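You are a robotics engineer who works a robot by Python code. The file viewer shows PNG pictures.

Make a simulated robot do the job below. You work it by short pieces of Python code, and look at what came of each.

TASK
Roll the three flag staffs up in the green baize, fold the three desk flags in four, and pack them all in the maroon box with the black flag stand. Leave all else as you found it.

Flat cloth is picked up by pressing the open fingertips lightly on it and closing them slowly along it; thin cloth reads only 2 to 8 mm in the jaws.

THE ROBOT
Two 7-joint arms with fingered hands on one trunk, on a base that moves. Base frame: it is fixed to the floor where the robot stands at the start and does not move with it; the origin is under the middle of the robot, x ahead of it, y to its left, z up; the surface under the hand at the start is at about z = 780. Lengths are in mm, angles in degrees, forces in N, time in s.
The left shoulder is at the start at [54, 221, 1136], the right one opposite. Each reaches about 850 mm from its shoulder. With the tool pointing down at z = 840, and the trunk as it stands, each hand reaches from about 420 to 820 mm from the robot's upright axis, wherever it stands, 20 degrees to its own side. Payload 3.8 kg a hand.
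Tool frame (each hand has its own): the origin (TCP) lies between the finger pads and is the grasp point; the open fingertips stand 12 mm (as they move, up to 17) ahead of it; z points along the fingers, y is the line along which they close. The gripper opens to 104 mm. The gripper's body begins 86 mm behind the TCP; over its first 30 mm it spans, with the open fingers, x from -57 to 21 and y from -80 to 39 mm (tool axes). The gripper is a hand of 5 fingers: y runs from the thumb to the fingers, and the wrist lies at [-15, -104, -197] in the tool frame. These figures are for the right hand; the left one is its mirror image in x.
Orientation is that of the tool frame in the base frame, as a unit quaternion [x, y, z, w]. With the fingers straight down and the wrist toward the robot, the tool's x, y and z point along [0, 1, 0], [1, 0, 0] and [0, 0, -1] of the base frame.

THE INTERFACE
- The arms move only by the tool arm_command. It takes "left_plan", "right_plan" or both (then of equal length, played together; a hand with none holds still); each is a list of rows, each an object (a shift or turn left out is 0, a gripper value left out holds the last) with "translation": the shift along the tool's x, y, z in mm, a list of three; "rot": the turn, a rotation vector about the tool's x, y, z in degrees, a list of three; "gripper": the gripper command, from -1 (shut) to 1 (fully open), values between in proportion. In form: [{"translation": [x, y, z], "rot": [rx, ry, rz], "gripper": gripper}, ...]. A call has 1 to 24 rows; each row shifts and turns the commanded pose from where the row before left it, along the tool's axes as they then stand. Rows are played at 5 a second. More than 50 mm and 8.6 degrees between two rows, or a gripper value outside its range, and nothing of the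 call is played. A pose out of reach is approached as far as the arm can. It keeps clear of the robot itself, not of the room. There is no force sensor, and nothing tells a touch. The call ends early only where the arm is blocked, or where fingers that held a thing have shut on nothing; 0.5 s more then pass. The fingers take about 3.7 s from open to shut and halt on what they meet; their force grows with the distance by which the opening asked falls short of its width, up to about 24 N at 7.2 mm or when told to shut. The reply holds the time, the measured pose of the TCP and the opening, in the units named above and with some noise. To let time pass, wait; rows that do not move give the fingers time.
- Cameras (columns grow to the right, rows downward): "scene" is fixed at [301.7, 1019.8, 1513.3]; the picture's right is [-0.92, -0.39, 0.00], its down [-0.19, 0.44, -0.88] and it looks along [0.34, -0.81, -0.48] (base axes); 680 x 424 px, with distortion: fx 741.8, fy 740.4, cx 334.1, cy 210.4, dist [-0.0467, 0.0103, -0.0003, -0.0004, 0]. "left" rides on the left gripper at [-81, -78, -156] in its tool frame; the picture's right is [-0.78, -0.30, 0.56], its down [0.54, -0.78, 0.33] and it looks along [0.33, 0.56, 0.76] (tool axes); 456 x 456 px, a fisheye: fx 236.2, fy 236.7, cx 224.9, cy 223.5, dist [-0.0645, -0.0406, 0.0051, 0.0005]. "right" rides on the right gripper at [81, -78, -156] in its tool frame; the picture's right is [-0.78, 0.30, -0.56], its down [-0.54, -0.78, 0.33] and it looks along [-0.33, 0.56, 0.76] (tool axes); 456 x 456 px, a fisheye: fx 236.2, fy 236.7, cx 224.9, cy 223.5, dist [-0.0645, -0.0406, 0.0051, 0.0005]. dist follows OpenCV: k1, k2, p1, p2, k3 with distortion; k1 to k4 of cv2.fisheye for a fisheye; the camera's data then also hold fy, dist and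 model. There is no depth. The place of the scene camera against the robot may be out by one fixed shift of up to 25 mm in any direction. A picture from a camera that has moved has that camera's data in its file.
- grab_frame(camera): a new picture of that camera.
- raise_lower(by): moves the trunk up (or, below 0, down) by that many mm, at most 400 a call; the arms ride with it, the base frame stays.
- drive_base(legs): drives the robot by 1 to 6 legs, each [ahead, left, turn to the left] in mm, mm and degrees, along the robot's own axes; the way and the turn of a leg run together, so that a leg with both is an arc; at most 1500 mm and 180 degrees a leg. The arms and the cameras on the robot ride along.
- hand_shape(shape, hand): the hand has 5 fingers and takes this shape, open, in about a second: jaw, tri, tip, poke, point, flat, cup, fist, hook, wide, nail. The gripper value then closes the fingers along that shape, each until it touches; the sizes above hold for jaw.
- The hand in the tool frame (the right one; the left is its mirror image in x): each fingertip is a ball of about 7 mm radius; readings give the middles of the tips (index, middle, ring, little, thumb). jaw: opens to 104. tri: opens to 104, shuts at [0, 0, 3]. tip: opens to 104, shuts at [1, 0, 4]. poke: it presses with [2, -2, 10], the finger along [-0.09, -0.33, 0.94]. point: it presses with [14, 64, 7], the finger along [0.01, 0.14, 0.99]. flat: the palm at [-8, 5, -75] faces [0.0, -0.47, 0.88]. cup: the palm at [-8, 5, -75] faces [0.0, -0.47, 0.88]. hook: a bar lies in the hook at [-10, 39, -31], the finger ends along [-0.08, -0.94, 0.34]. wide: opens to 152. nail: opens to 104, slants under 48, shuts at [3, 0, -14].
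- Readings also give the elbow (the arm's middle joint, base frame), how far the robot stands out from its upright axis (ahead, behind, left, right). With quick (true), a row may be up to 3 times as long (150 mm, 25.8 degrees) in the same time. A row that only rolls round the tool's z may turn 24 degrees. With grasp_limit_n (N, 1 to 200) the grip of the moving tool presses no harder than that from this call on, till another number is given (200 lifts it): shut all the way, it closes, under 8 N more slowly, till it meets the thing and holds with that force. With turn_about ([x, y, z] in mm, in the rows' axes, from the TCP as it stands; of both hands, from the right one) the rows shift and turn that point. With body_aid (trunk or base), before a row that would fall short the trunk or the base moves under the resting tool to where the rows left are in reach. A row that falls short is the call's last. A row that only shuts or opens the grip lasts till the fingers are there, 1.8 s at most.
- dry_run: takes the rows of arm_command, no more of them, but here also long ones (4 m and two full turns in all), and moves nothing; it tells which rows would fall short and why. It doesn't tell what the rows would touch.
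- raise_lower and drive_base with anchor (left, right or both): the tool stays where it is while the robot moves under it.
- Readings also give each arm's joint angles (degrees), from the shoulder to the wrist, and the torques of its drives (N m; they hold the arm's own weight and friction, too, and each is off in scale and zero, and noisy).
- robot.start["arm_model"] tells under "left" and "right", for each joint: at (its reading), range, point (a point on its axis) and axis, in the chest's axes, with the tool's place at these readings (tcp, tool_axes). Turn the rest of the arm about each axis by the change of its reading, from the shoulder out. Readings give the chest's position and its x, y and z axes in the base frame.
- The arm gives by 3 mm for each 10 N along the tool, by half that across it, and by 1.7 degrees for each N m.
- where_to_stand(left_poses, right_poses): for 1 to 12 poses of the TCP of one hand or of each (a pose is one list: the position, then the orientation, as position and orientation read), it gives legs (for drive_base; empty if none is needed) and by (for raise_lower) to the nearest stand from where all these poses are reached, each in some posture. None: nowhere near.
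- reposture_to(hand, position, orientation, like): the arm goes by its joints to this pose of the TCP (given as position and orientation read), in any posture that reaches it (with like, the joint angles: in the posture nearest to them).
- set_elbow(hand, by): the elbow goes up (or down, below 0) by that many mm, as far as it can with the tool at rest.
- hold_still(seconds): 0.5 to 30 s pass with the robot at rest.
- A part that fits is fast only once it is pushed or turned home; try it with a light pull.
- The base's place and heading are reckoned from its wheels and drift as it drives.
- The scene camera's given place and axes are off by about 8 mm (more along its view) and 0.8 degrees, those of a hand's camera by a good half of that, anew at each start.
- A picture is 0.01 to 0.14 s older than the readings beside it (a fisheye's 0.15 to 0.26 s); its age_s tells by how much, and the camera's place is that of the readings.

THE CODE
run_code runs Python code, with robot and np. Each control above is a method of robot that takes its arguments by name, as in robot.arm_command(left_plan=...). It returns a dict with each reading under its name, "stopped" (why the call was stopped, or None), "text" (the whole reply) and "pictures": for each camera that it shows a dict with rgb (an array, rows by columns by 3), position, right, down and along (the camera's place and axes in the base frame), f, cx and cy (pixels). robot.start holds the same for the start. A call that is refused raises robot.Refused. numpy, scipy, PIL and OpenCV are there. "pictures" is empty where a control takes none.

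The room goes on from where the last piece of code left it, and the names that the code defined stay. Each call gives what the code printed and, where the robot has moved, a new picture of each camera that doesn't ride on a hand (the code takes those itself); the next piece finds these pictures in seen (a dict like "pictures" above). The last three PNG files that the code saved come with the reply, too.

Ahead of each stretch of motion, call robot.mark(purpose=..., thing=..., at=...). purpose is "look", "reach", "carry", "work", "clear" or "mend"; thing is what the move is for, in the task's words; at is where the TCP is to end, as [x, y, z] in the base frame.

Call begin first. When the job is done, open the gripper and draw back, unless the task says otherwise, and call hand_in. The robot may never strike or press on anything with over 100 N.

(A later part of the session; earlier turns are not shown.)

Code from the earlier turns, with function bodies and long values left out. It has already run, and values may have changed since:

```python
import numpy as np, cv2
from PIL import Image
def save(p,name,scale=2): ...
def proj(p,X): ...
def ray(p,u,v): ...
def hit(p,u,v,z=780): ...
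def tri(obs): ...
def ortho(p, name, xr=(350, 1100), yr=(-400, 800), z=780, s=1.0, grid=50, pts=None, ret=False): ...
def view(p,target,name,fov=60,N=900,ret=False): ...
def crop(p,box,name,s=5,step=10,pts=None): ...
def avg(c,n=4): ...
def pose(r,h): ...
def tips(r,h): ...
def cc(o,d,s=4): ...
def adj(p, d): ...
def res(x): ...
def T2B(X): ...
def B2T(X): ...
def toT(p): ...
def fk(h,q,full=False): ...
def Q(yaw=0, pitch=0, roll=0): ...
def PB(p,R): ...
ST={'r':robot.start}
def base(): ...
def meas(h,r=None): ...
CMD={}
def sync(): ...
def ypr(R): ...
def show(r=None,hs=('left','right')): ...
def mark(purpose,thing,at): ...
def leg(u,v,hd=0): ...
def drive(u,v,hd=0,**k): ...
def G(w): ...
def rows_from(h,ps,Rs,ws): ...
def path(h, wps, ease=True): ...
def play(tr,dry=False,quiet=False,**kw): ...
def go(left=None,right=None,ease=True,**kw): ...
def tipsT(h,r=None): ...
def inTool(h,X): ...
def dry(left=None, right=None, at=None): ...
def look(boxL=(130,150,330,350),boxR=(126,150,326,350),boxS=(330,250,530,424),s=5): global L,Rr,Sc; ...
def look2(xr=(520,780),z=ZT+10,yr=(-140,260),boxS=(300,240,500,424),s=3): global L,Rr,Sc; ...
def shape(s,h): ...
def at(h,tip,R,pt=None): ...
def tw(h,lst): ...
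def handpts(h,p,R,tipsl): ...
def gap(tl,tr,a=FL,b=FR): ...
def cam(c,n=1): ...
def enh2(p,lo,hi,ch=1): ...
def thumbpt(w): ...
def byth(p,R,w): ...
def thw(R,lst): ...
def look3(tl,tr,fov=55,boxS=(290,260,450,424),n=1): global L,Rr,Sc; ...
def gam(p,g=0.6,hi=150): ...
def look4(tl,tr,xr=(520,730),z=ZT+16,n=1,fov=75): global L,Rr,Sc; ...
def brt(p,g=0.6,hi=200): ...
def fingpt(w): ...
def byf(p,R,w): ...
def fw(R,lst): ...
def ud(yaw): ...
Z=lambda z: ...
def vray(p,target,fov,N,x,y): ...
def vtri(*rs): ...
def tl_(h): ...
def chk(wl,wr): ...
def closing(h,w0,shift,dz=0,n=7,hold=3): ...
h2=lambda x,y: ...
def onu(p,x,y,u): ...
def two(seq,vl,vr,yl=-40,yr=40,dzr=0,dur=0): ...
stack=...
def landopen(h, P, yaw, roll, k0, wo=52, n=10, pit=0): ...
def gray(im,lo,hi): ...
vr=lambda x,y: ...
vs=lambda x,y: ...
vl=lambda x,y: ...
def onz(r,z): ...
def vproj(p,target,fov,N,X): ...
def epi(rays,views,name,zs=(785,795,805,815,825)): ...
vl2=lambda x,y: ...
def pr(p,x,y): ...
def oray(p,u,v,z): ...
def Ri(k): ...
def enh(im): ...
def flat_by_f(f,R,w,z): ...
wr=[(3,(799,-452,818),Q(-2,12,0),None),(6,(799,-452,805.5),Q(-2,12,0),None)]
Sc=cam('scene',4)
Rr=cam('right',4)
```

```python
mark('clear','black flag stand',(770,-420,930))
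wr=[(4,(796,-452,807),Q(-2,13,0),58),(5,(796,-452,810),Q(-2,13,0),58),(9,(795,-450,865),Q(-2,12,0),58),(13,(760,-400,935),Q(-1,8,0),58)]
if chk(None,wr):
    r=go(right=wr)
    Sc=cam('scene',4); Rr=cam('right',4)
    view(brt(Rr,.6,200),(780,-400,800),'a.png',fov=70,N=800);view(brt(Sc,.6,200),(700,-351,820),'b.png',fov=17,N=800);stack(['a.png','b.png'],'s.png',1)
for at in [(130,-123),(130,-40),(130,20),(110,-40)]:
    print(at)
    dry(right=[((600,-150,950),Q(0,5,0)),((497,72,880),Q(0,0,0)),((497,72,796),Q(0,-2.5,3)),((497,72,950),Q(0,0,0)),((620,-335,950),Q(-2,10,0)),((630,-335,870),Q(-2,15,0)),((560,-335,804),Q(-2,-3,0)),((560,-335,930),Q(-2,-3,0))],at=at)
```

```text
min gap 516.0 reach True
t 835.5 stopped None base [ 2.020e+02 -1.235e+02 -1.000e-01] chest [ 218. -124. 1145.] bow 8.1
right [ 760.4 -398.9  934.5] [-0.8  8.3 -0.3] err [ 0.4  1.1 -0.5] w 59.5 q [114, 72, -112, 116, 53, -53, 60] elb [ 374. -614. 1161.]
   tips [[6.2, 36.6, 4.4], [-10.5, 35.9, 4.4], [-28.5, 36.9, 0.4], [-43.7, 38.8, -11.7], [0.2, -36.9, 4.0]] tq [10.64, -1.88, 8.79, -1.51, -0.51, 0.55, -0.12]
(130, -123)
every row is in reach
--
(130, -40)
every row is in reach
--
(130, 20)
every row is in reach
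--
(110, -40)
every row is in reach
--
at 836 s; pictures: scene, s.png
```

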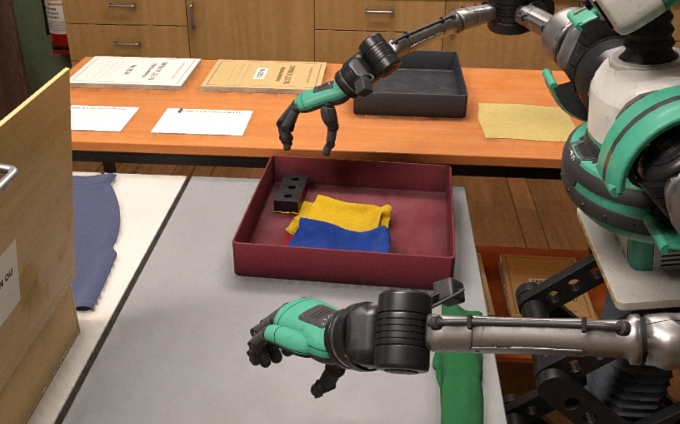

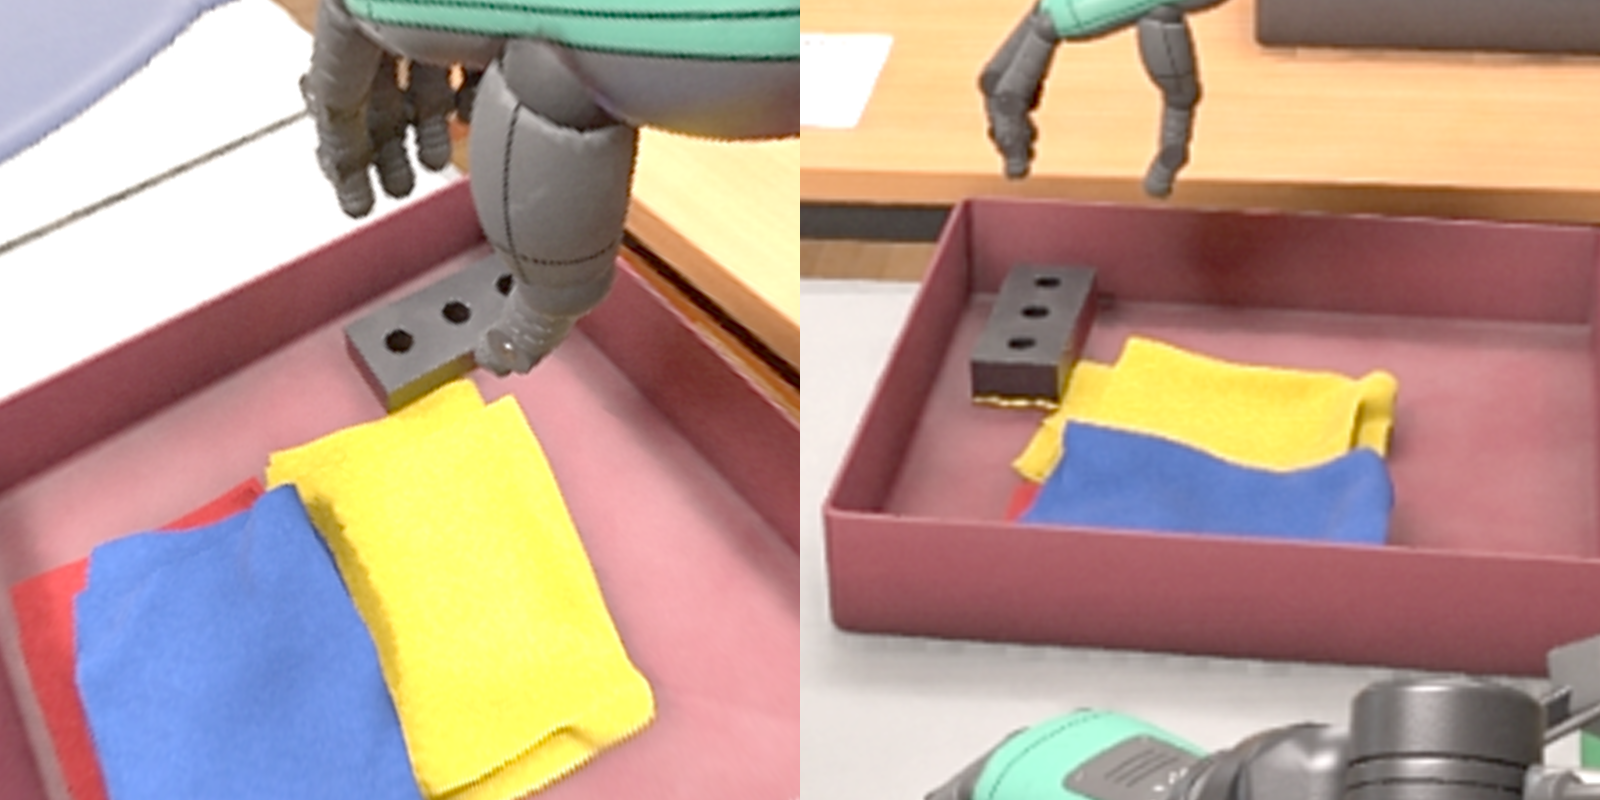

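```python
mark('reach','baize roll with the staffs',(497,72,900))
r=drive(130,-30,0); show()
print(CMD['right'][0],CMD['left'][0])
wr=[(6,(590,-120,950),Q(0,5,0),60),(13,(500,66,905),Q(0,0,0),64)]
if chk(None,wr):
    r=go(right=wr)
    Sc=cam('scene',4); Rr=cam('right',4); L=cam('left',4)
    ortho(brt(Rr,.7,230),'a.png',(420,620),(-130,280),800,2.4,20);ortho(brt(Sc,.7,230),'b.png',(420,620),(-130,280),800,2.4,20);stack(['a.png','b.png'],'s2.png',0)
    view(brt(Rr,.6,200),(497,100,800),'a.png',fov=90,N=800);view(brt(L,.6,200),(497,100,820),'b.png',fov=70,N=800);stack(['a.png','b.png'],'s.png',1)
```

```text
t 837.1 stopped None base [132.9 -29.3   0. ] chest [ 146.  -31. 1145.] bow 8.2
left [626.8 334.9 945.3] [-41.7  18.   -0.1] err [0. 0. 0.] w 45.2 q [54, 95, -54, 105, 135, -38, -56] elb [ 192.  485. 1154.]
   tips [[-6.4, 29.7, 3.5], [10.4, 29.4, 4.0], [28.0, 30.0, -0.4], [42.7, 31.5, -12.9], [0.1, -31.2, 3.3]] tq [7.02, 9.18, 8.7, -0.12, 0.37, 0.38, -0.17]
right [ 689.  -305.1  932.7] [-0.7  8.  -0.1] err [0. 0. 0.] w 59.5 q [114, 72, -112, 116, 53, -53, 60] elb [ 301. -519. 1160.]
   tips [[6.2, 36.6, 4.4], [-10.5, 35.9, 4.4], [-28.5, 36.9, 0.4], [-43.7, 38.8, -11.7], [0.2, -36.9, 4.0]] tq [11.28, -1.11, 8.72, -1.29, -0.49, 0.58, -0.13]
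t 837.1 stopped None base [132.9 -29.3   0. ] chest [ 146.  -31. 1145.] bow 8.2
left [626.8 334.9 945.3] [-41.7  18.   -0.1] err [0. 0. 0.] w 45.2 q [54, 95, -54, 105, 135, -38, -56] elb [ 192.  485. 1154.]
   tips [[-6.4, 29.7, 3.5], [10.4, 29.4, 4.0], [28.0, 30.0, -0.4], [42.7, 31.5, -12.9], [0.1, -31.2, 3.3]] tq [7.02, 9.18, 8.7, -0.12, 0.37, 0.38, -0.17]
right [ 689.  -305.1  932.7] [-0.7  8.  -0.1] err [0. 0. 0.] w 59.5 q [114, 72, -112, 116, 53, -53, 60] elb [ 301. -519. 1160.]
   tips [[6.2, 36.6, 4.4], [-10.5, 35.9, 4.4], [-28.5, 36.9, 0.4], [-43.7, 38.8, -11.7], [0.2, -36.9, 4.0]] tq [11.28, -1.11, 8.72, -1.29, -0.49, 0.58, -0.13]
[ 688.98013229 -305.14520692  932.7       ] [626.80369601 334.93727274 945.3       ]
min gap 169.0 reach True
t 840.0 stopped None base [132.8 -29.3   0. ] chest [ 144.  -29. 1146.] bow 8.1
right [498.2  67.7 905.1] [-0.3  0.1 -0.5] err [-1.8  1.7  0.1] w 64.0 q [106, 7, -101, 118, 58, -92, 113] elb [ 475. -256. 1172.]
   tips [[6.5, 39.0, 3.6], [-11.3, 38.1, 4.2], [-27.2, 39.5, 1.0], [-43.3, 40.8, -12.4], [-0.9, -39.7, 3.3]] tq [11.57, 1.63, 7.3, -1.14, -0.77, -0.18, -0.06]
at 840 s; pictures: scene, s2.png, s.png
```

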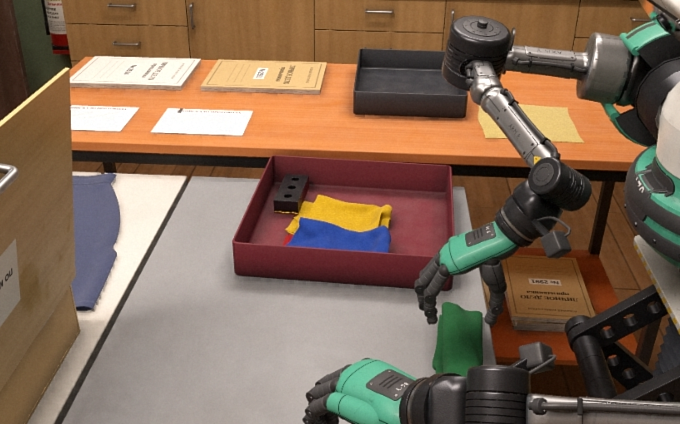

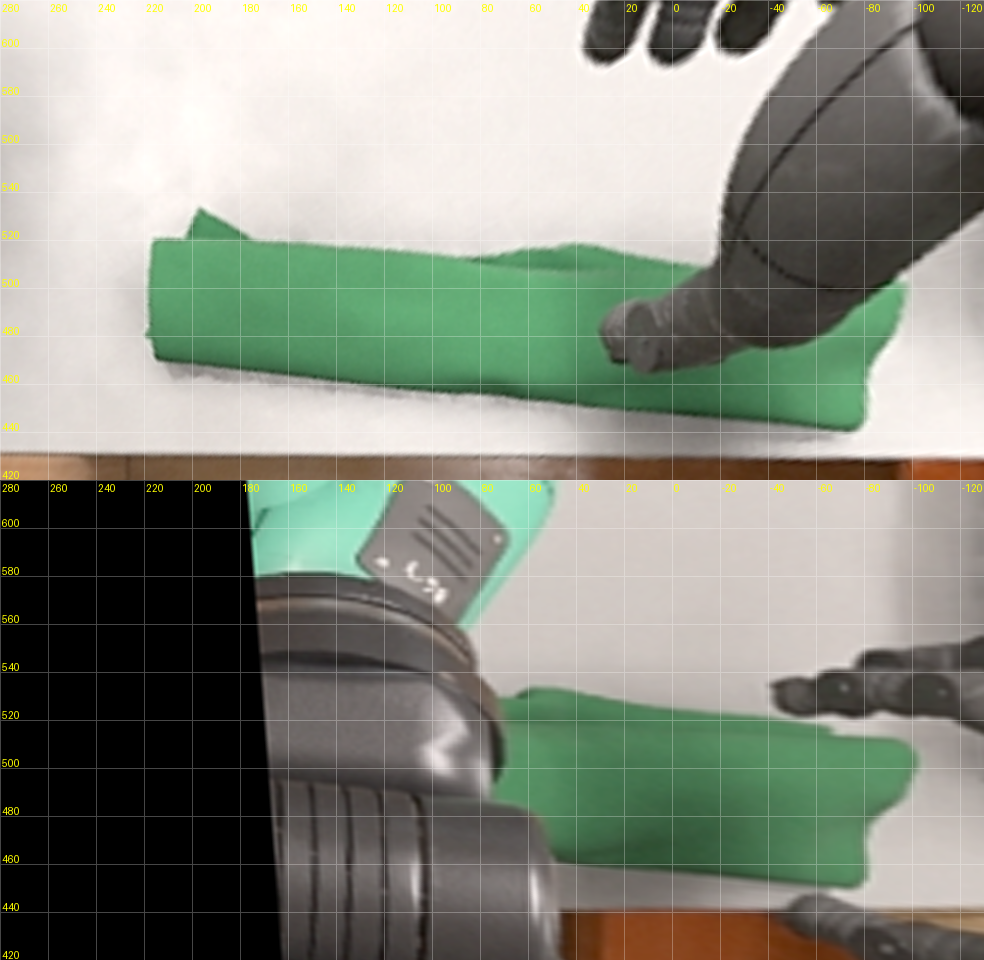

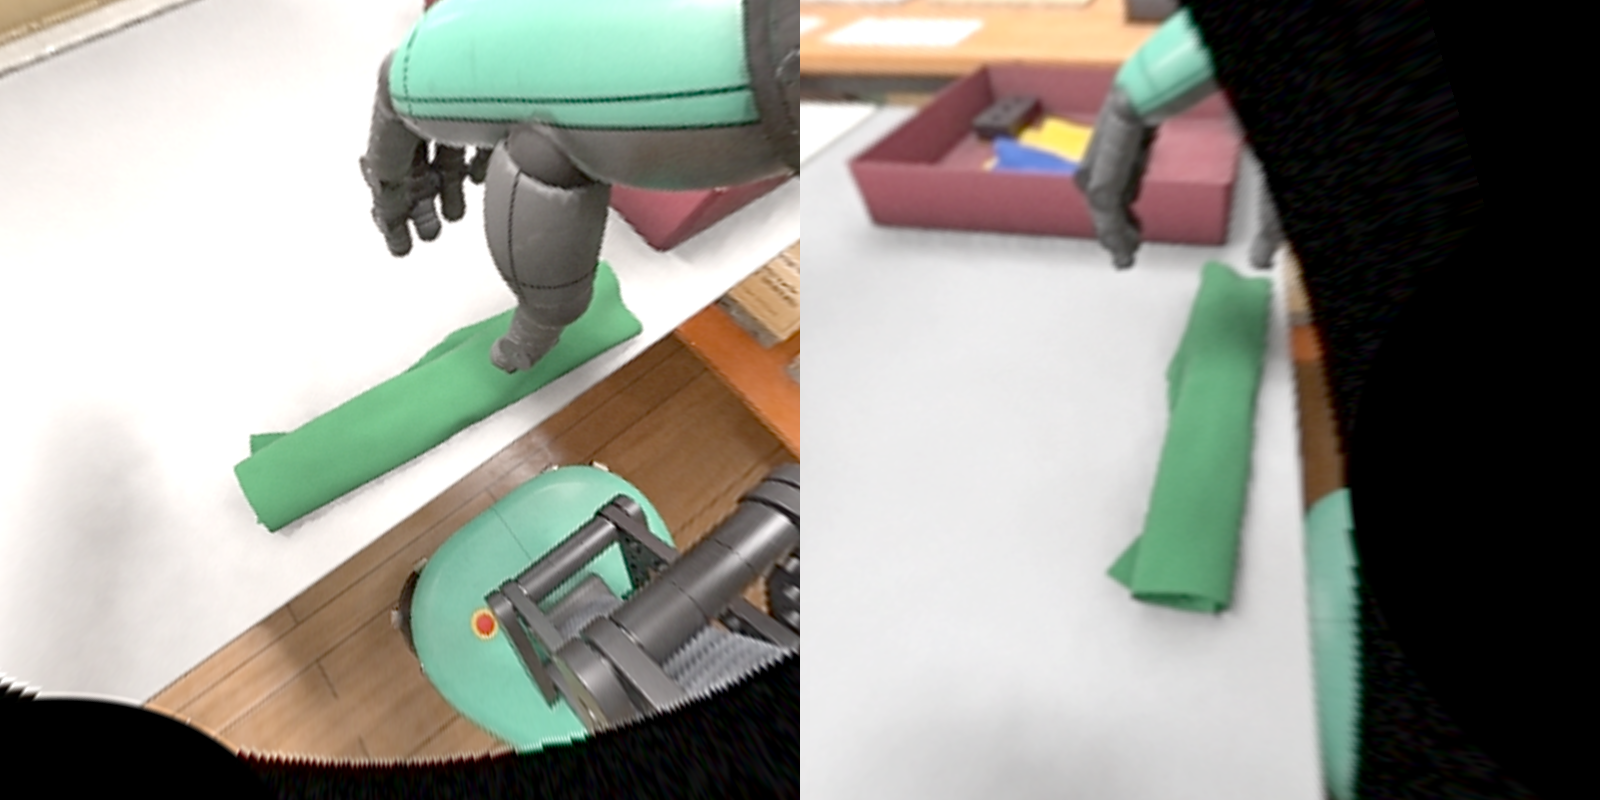

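```python
wr=[(4,(486,72,835),Q(-4,-2,2),66),(8,(485,72,796.5),Q(-4,-2.5,3),66)]
if chk(None,wr):
    r=go(right=wr)
    Sc=cam('scene',4); Rr=cam('right',4); L=cam('left',4)
    view(brt(Rr,.6,200),(485,72,800),'a.png',fov=70,N=800);view(brt(L,.6,200),(485,100,810),'b.png',fov=35,N=800);stack(['a.png','b.png'],'s.png',1)
```

```text
min gap 168.0 reach True
t 842.0 stopped None base [132.8 -29.3   0. ] chest [ 145.  -29. 1144.] bow 8.2
right [483.4  73.9 796.5] [-3.7 -2.5  2.9] err [-1.6  1.9  0. ] w 66.3 q [96, 3, -112, 113, 46, -86, 124] elb [ 477. -240. 1112.]
   tips [[6.2, 40.5, 4.0], [-11.4, 40.5, 3.8], [-26.8, 40.7, 0.7], [-42.7, 42.0, -12.0], [-0.3, -40.8, 3.2]] tq [11.93, 0.53, 7.07, 0.2, -0.57, -0.37, -0.05]
at 842 s; pictures: scene, s.png
```

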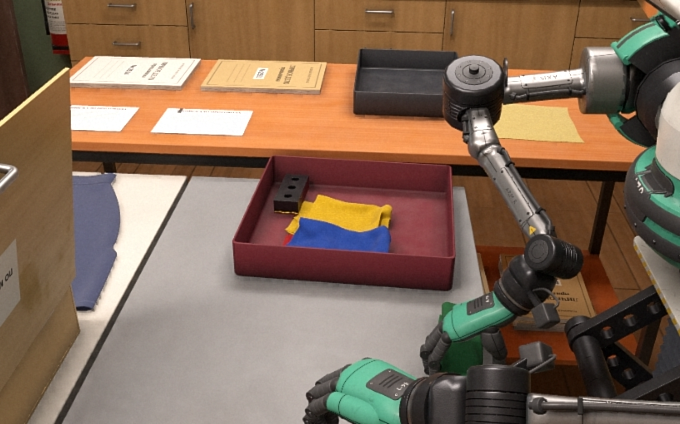

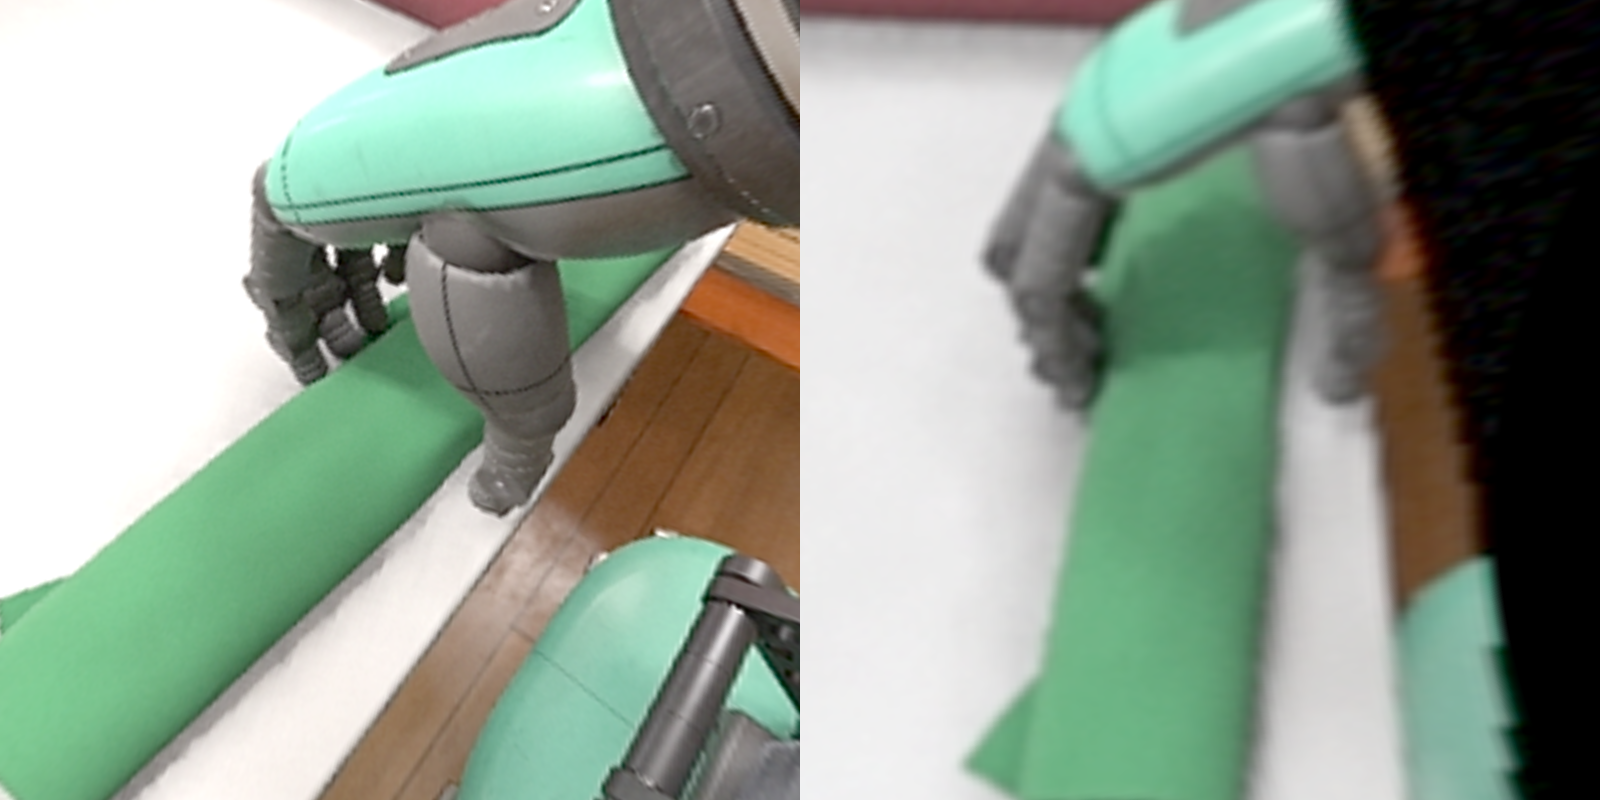

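```python
wr=[(4,(489,72,795.5),Q(-4,-2.5,3),46),(8,(489,72,795.5),Q(-4,-2.5,3),20),(10,None,None,10)]
r=go(right=wr,grasp_limit_n=14)
Sc=cam('scene',4); Rr=cam('right',4); L=cam('left',4)
view(brt(Rr,.6,200),(485,72,800),'a.png',fov=70,N=800);view(brt(L,.6,200),(485,100,810),'b.png',fov=35,N=800);stack(['a.png','b.png'],'s.png',1)
```

```text
t 845.0 stopped None base [132.8 -29.3   0. ] chest [ 144.  -30. 1145.] bow 8.1
right [487.3  74.  797.5] [-3.8 -2.5  3. ] err [-1.7  2.   2. ] w 23.5 q [96, 3, -113, 112, 46, -85, 124] elb [ 477. -240. 1115.]
   tips [[6.2, 18.8, 3.7], [-10.9, 20.4, 2.8], [-26.7, 17.6, -0.2], [-41.9, 19.5, -11.7], [2.1, -11.3, 1.6]] tq [10.58, 0.77, 5.31, -0.38, -0.16, -0.14, -0.17]
at 846 s; pictures: scene, s.png
```

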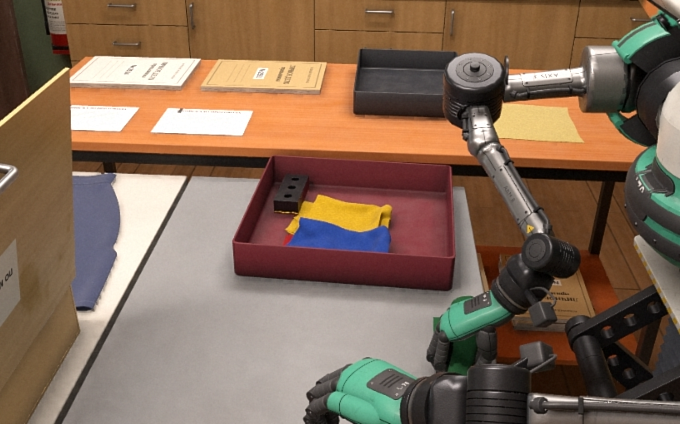

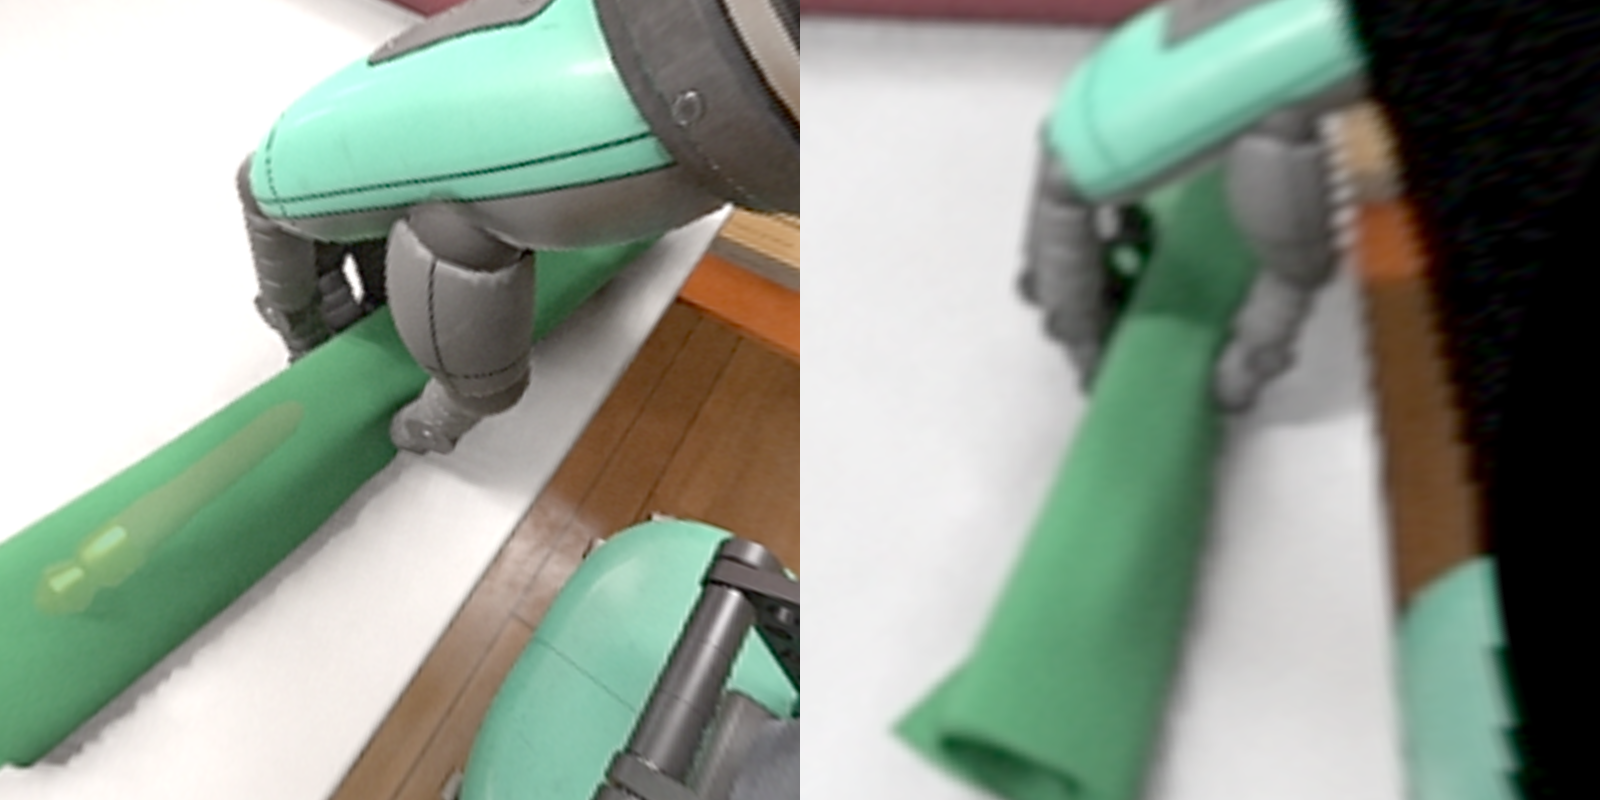

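```python
ims=[]
for i in range(4):
    p=cam('right',1); ims.append(view(brt(p,.6,200),(490,120,800),None,fov=70,N=480,ret=True))
Image.fromarray(np.concatenate(ims,1)).save('seq.png')
Sc=cam('scene',4); Rr=cam('right',4); L=cam('left',6)
view(brt(Rr,.6,200),(485,120,800),'a.png',fov=75,N=900);view(brt(L,.6,200),(495,180,805),'b.png',fov=35,N=900);stack(['a.png','b.png'],'s.png',1)
r=robot.hold_still(seconds=0.5); ST['r']=r; show(r,('right',))
```

```text
t 853.3 stopped None base [132.8 -29.3   0. ] chest [ 144.  -29. 1145.] bow 8.1
right [487.4  74.1 797.4] [-3.8 -2.5  3. ] err [-1.6  2.1  1.9] w 17.3 q [96, 3, -113, 112, 46, -85, 124] elb [ 477. -240. 1115.]
   tips [[6.1, 15.8, 4.1], [-11.6, 15.4, 3.3], [-26.4, 12.3, -0.9], [-42.3, 12.6, -11.8], [1.7, -12.5, 1.3]] tq [10.08, 0.58, 5.07, -0.42, -0.14, -0.24, -0.16]
at 853 s; pictures: scene, seq.png, s.png
```

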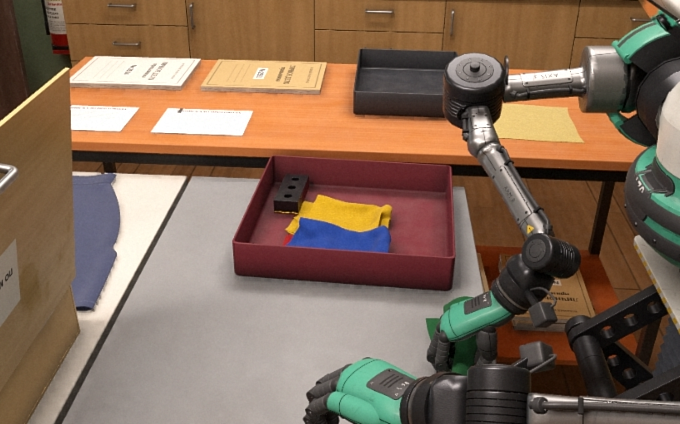

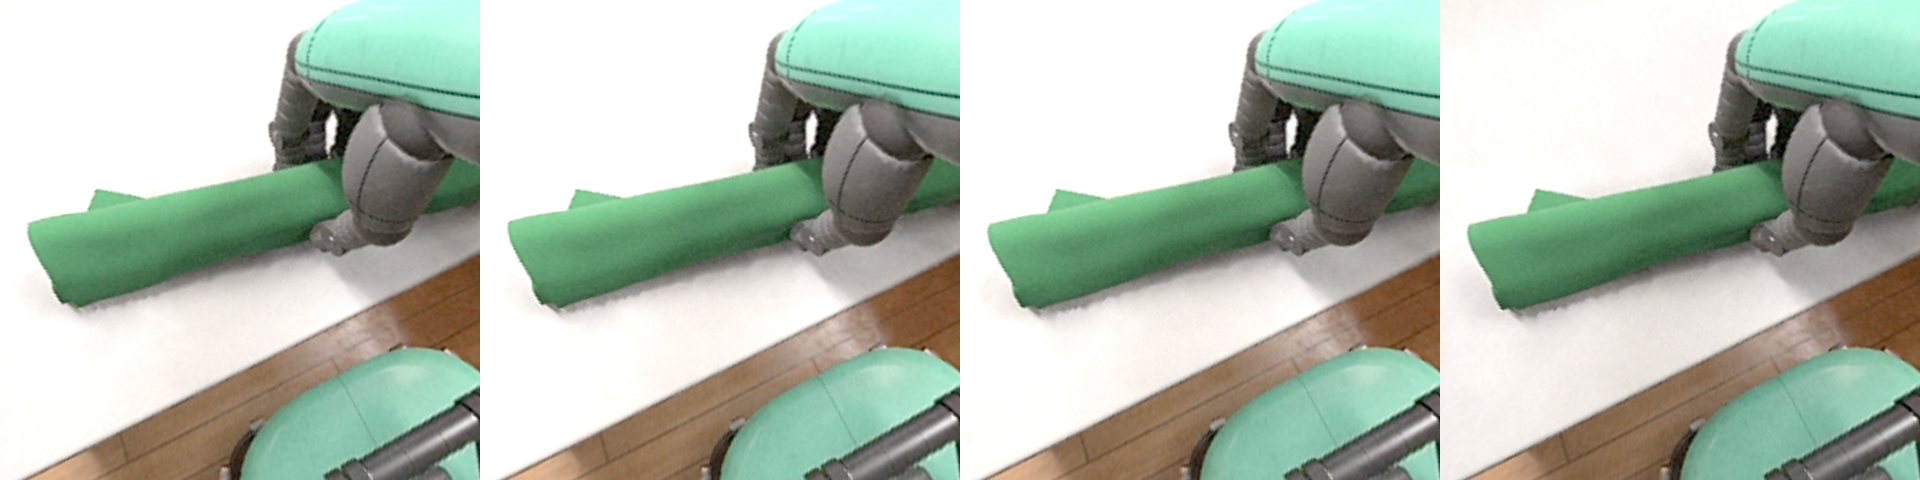

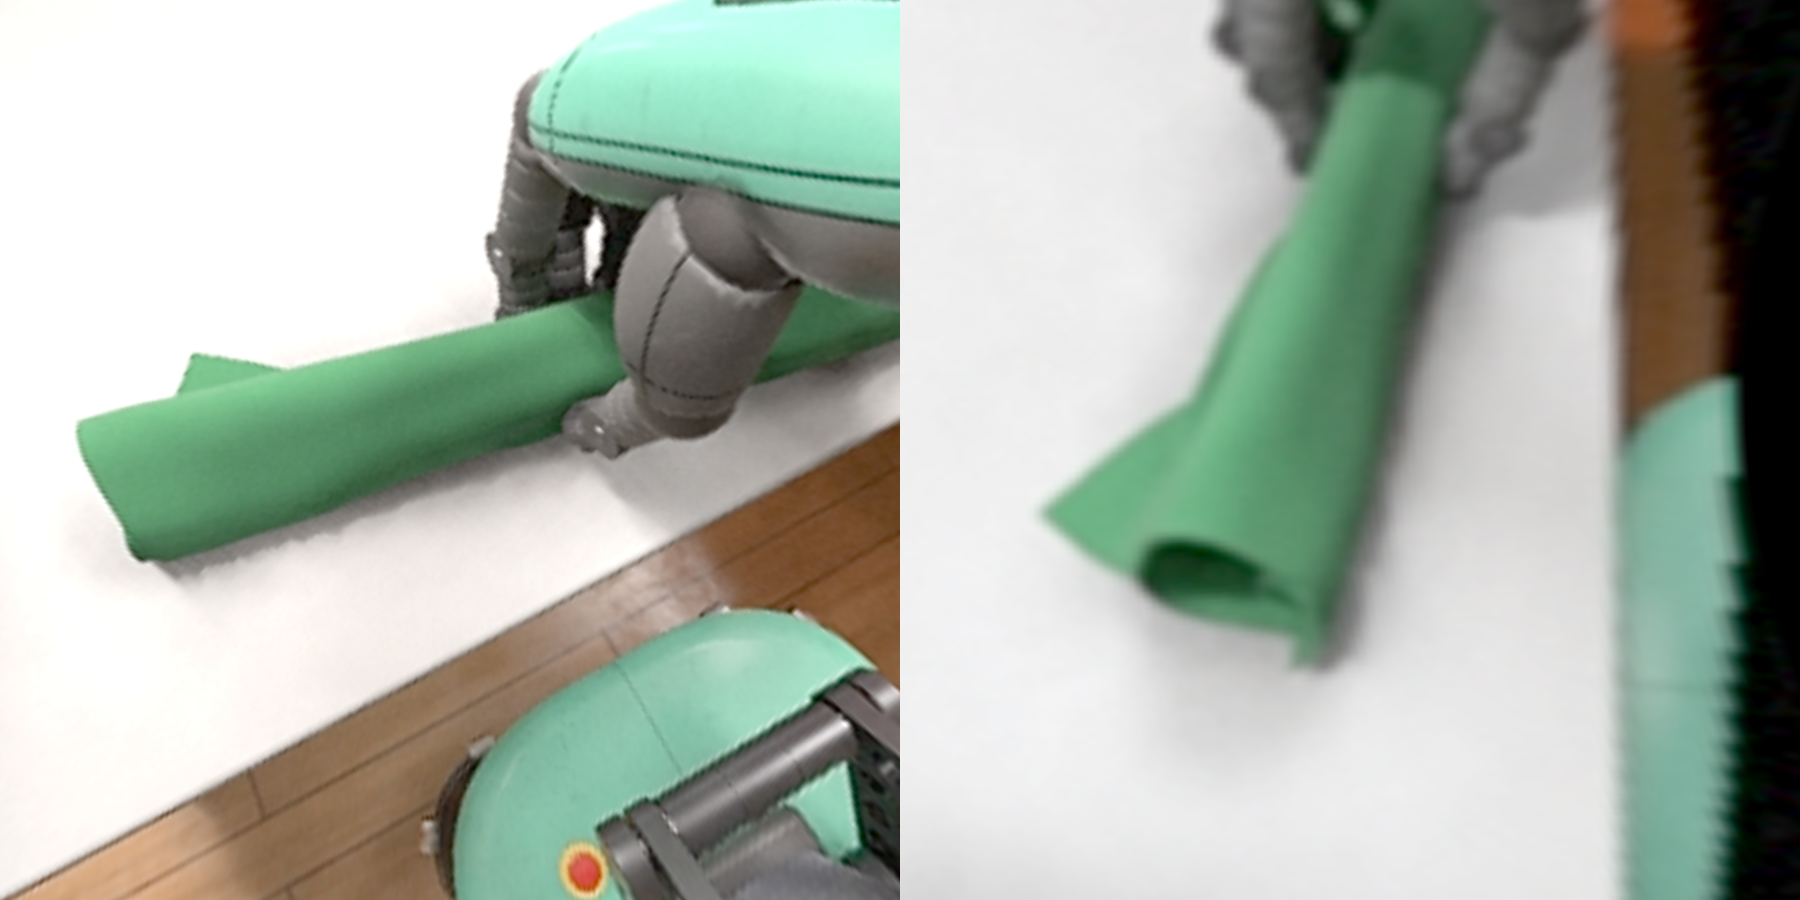

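```python
mark('carry','baize roll with the staffs',(548,-335,806))
wr=[(7,(492,72,845),Q(-4,-2,1),None)]
r=go(right=wr)
Sc=cam('scene',2); Rr=cam('right',2); L=cam('left',4)
view(brt(Rr,.6,200),(490,90,830),'a.png',fov=100,N=900);view(brt(L,.6,200),(495,130,835),'b.png',fov=45,N=900);stack(['a.png','b.png'],'s.png',1)
view(brt(Sc,.6,200),(495,30,840),'c.png',fov=14,N=800)
```

```text
t 855.4 stopped None base [132.8 -29.3   0. ] chest [ 144.  -29. 1146.] bow 8.1
right [490.7  73.4 844.8] [-3.9 -2.2  0.9] err [-1.3  1.4 -0.2] w 12.0 q [100, 4, -107, 114, 53, -89, 120] elb [ 477. -242. 1141.]
   tips [[4.9, 14.2, 5.3], [-11.2, 15.5, 2.9], [-28.2, 13.3, -0.1], [-42.1, 11.8, -12.5], [1.2, -8.5, 2.5]] tq [11.95, 0.74, 7.65, -0.81, -0.75, -0.32, -0.08]
at 856 s; pictures: scene, s.png, c.png
```

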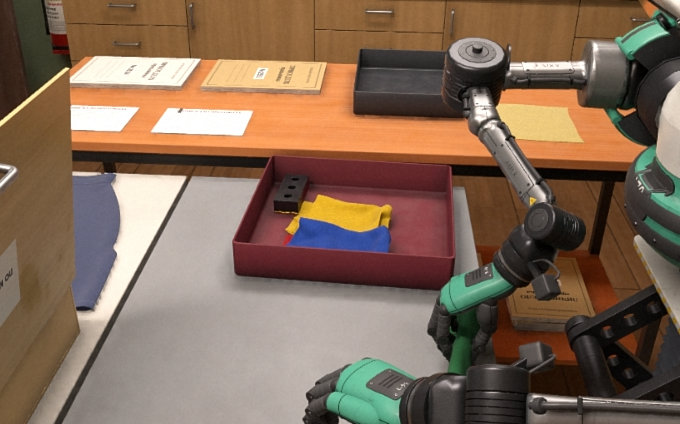

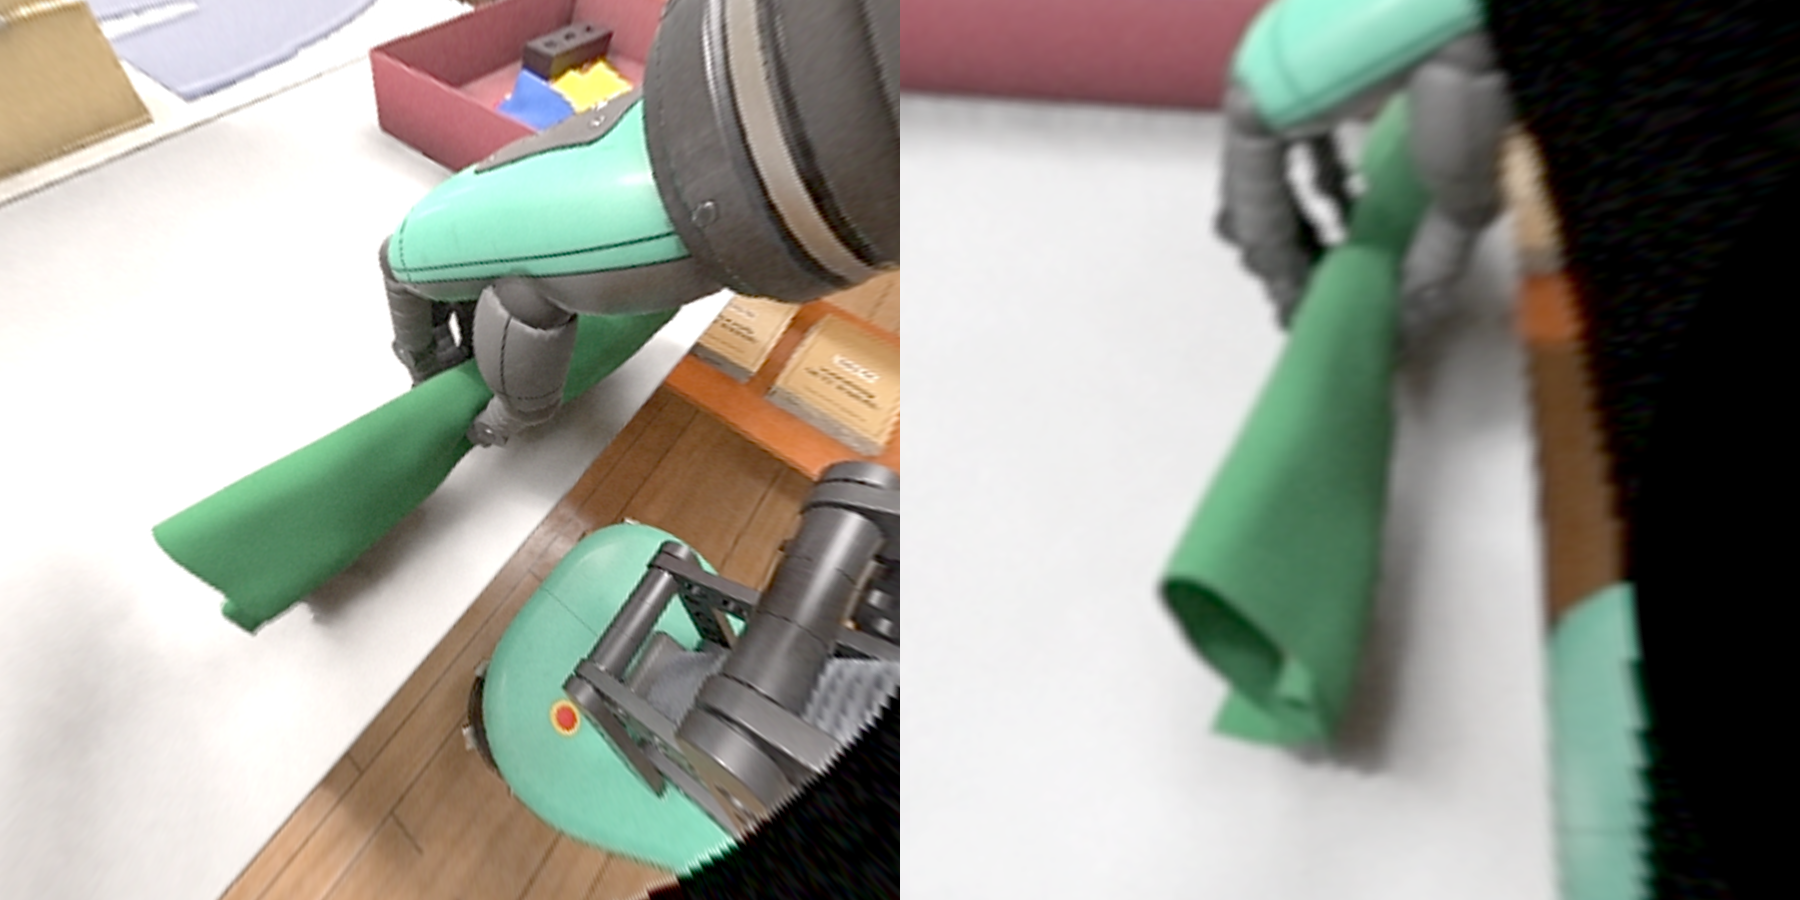

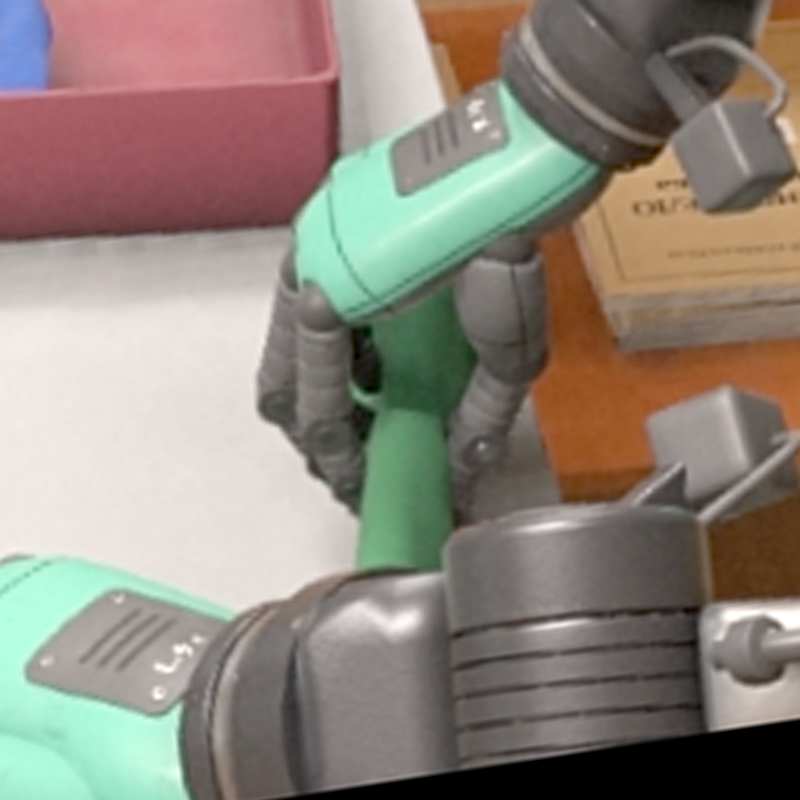

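```python
Rr=cam('right',4); L=cam('left',10)
view(brt(L,.45,200),(505,215,825),'a.png',fov=20,N=900);view(brt(Rr,.5,200),(495,170,825),'b.png',fov=60,N=900);stack(['a.png','b.png'],'s.png',1)
view(brt(Rr,.5,200),(480,-30,835),'c.png',fov=40,N=800)
r=robot.hold_still(seconds=0.5); ST['r']=r; show(r,('right',))
```

```text
t 858.4 stopped None base [132.8 -29.3   0. ] chest [ 144.  -29. 1146.] bow 8.1
right [490.7  73.4 844.5] [-3.9 -2.2  0.9] err [-1.3  1.4 -0.5] w 10.1 q [100, 4, -107, 114, 53, -89, 120] elb [ 477. -242. 1141.]
   tips [[5.7, 12.8, 4.1], [-10.6, 13.9, 4.0], [-28.0, 12.9, 0.4], [-42.8, 9.7, -12.4], [0.9, -11.7, 3.0]] tq [12.32, 0.6, 7.88, -0.73, -0.71, -0.33, -0.09]
at 858 s; pictures: scene, s.png, c.png
```

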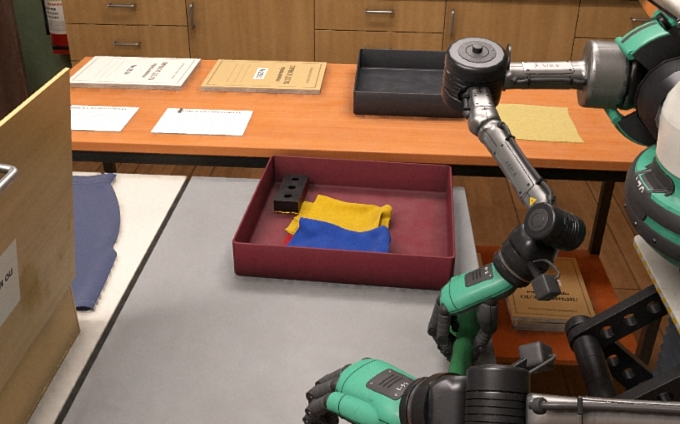

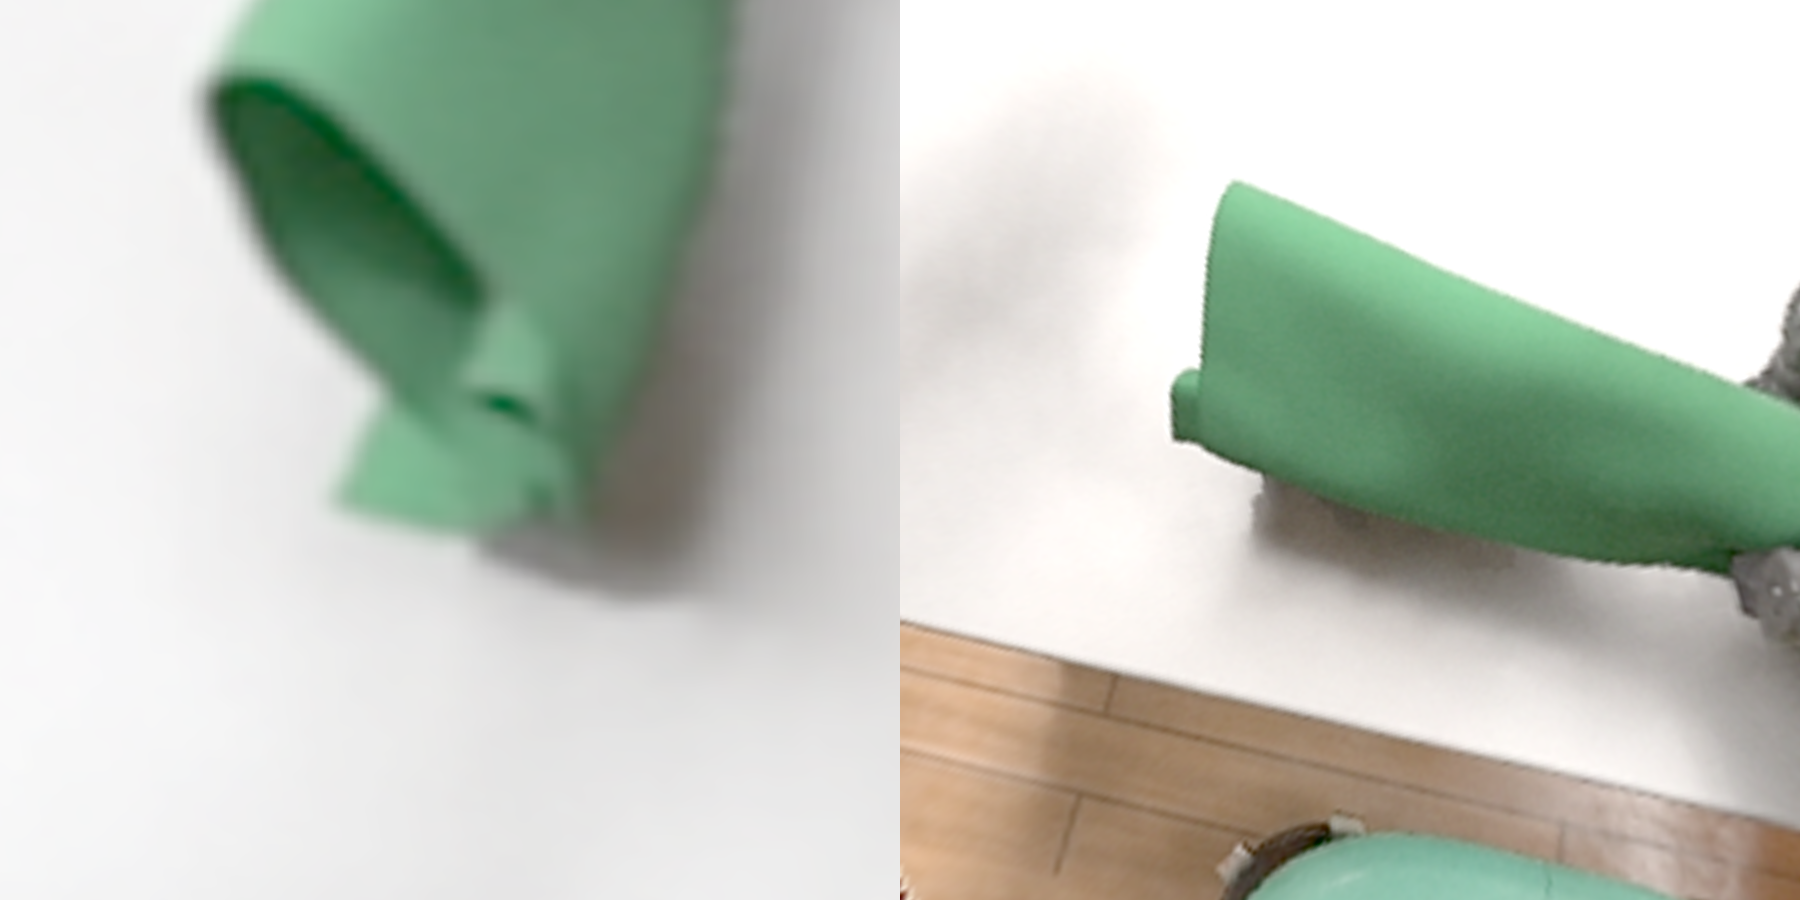

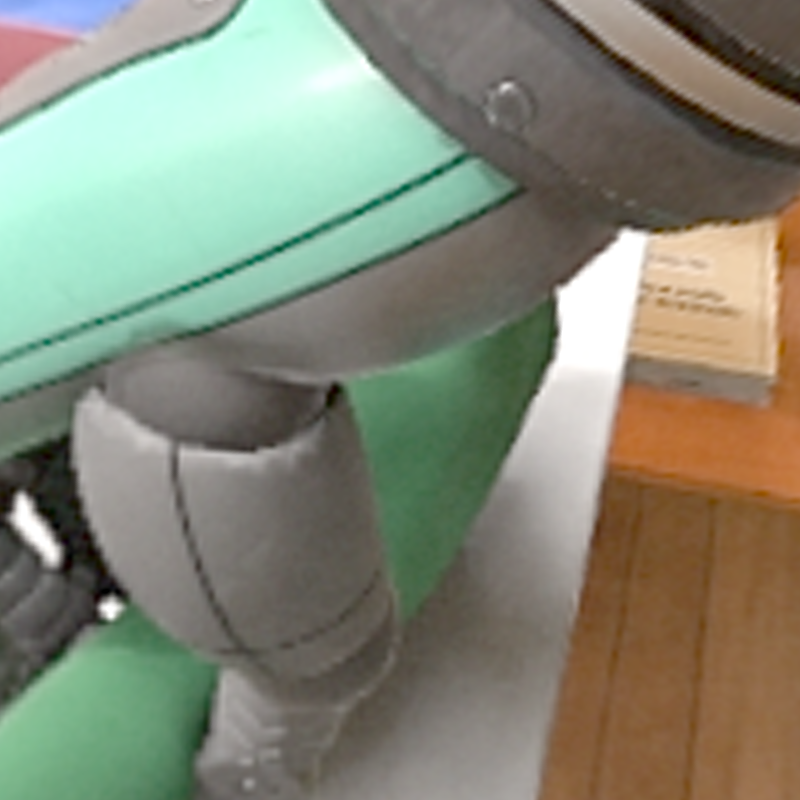

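```python
wr=[(3,(494,70,862),Q(-4,-2,0.5),4),(9,(515,20,935),Q(-3,0,0),4),(22,(575,-325,940),Q(-1,3,0),4)]
if chk(None,wr):
    r=go(right=wr,grasp_limit_n=10)
    Sc=cam('scene',4); Rr=cam('right',4); L=cam('left',4)
    view(brt(Rr,.6,200),(575,-310,915),'a.png',fov=100,N=900);view(brt(Sc,.6,200),(575,-325,890),'b.png',fov=14,N=900);stack(['a.png','b.png'],'s.png',1)
    view(brt(L,.6,200),(560,-250,900),'c.png',fov=30,N=800)
```

```text
min gap 163.0 reach True
t 863.9 stopped None base [132.8 -29.3   0. ] chest [ 144.  -30. 1147.] bow 8.0
right [ 573.  -322.6  941.5] [-0.9  3.3 -0.3] err [-2.   2.4  1.5] w 9.8 q [112, 92, -105, 137, 57, -63, 53] elb [ 203. -543. 1138.]
   tips [[5.7, 12.8, 4.1], [-10.6, 13.9, 4.0], [-28.0, 12.9, 0.4], [-42.8, 9.7, -12.4], [1.8, -9.7, 3.4]] tq [6.78, -1.91, 7.9, -0.59, -0.67, 0.51, -0.05]
at 864 s; pictures: scene, s.png, c.png
```

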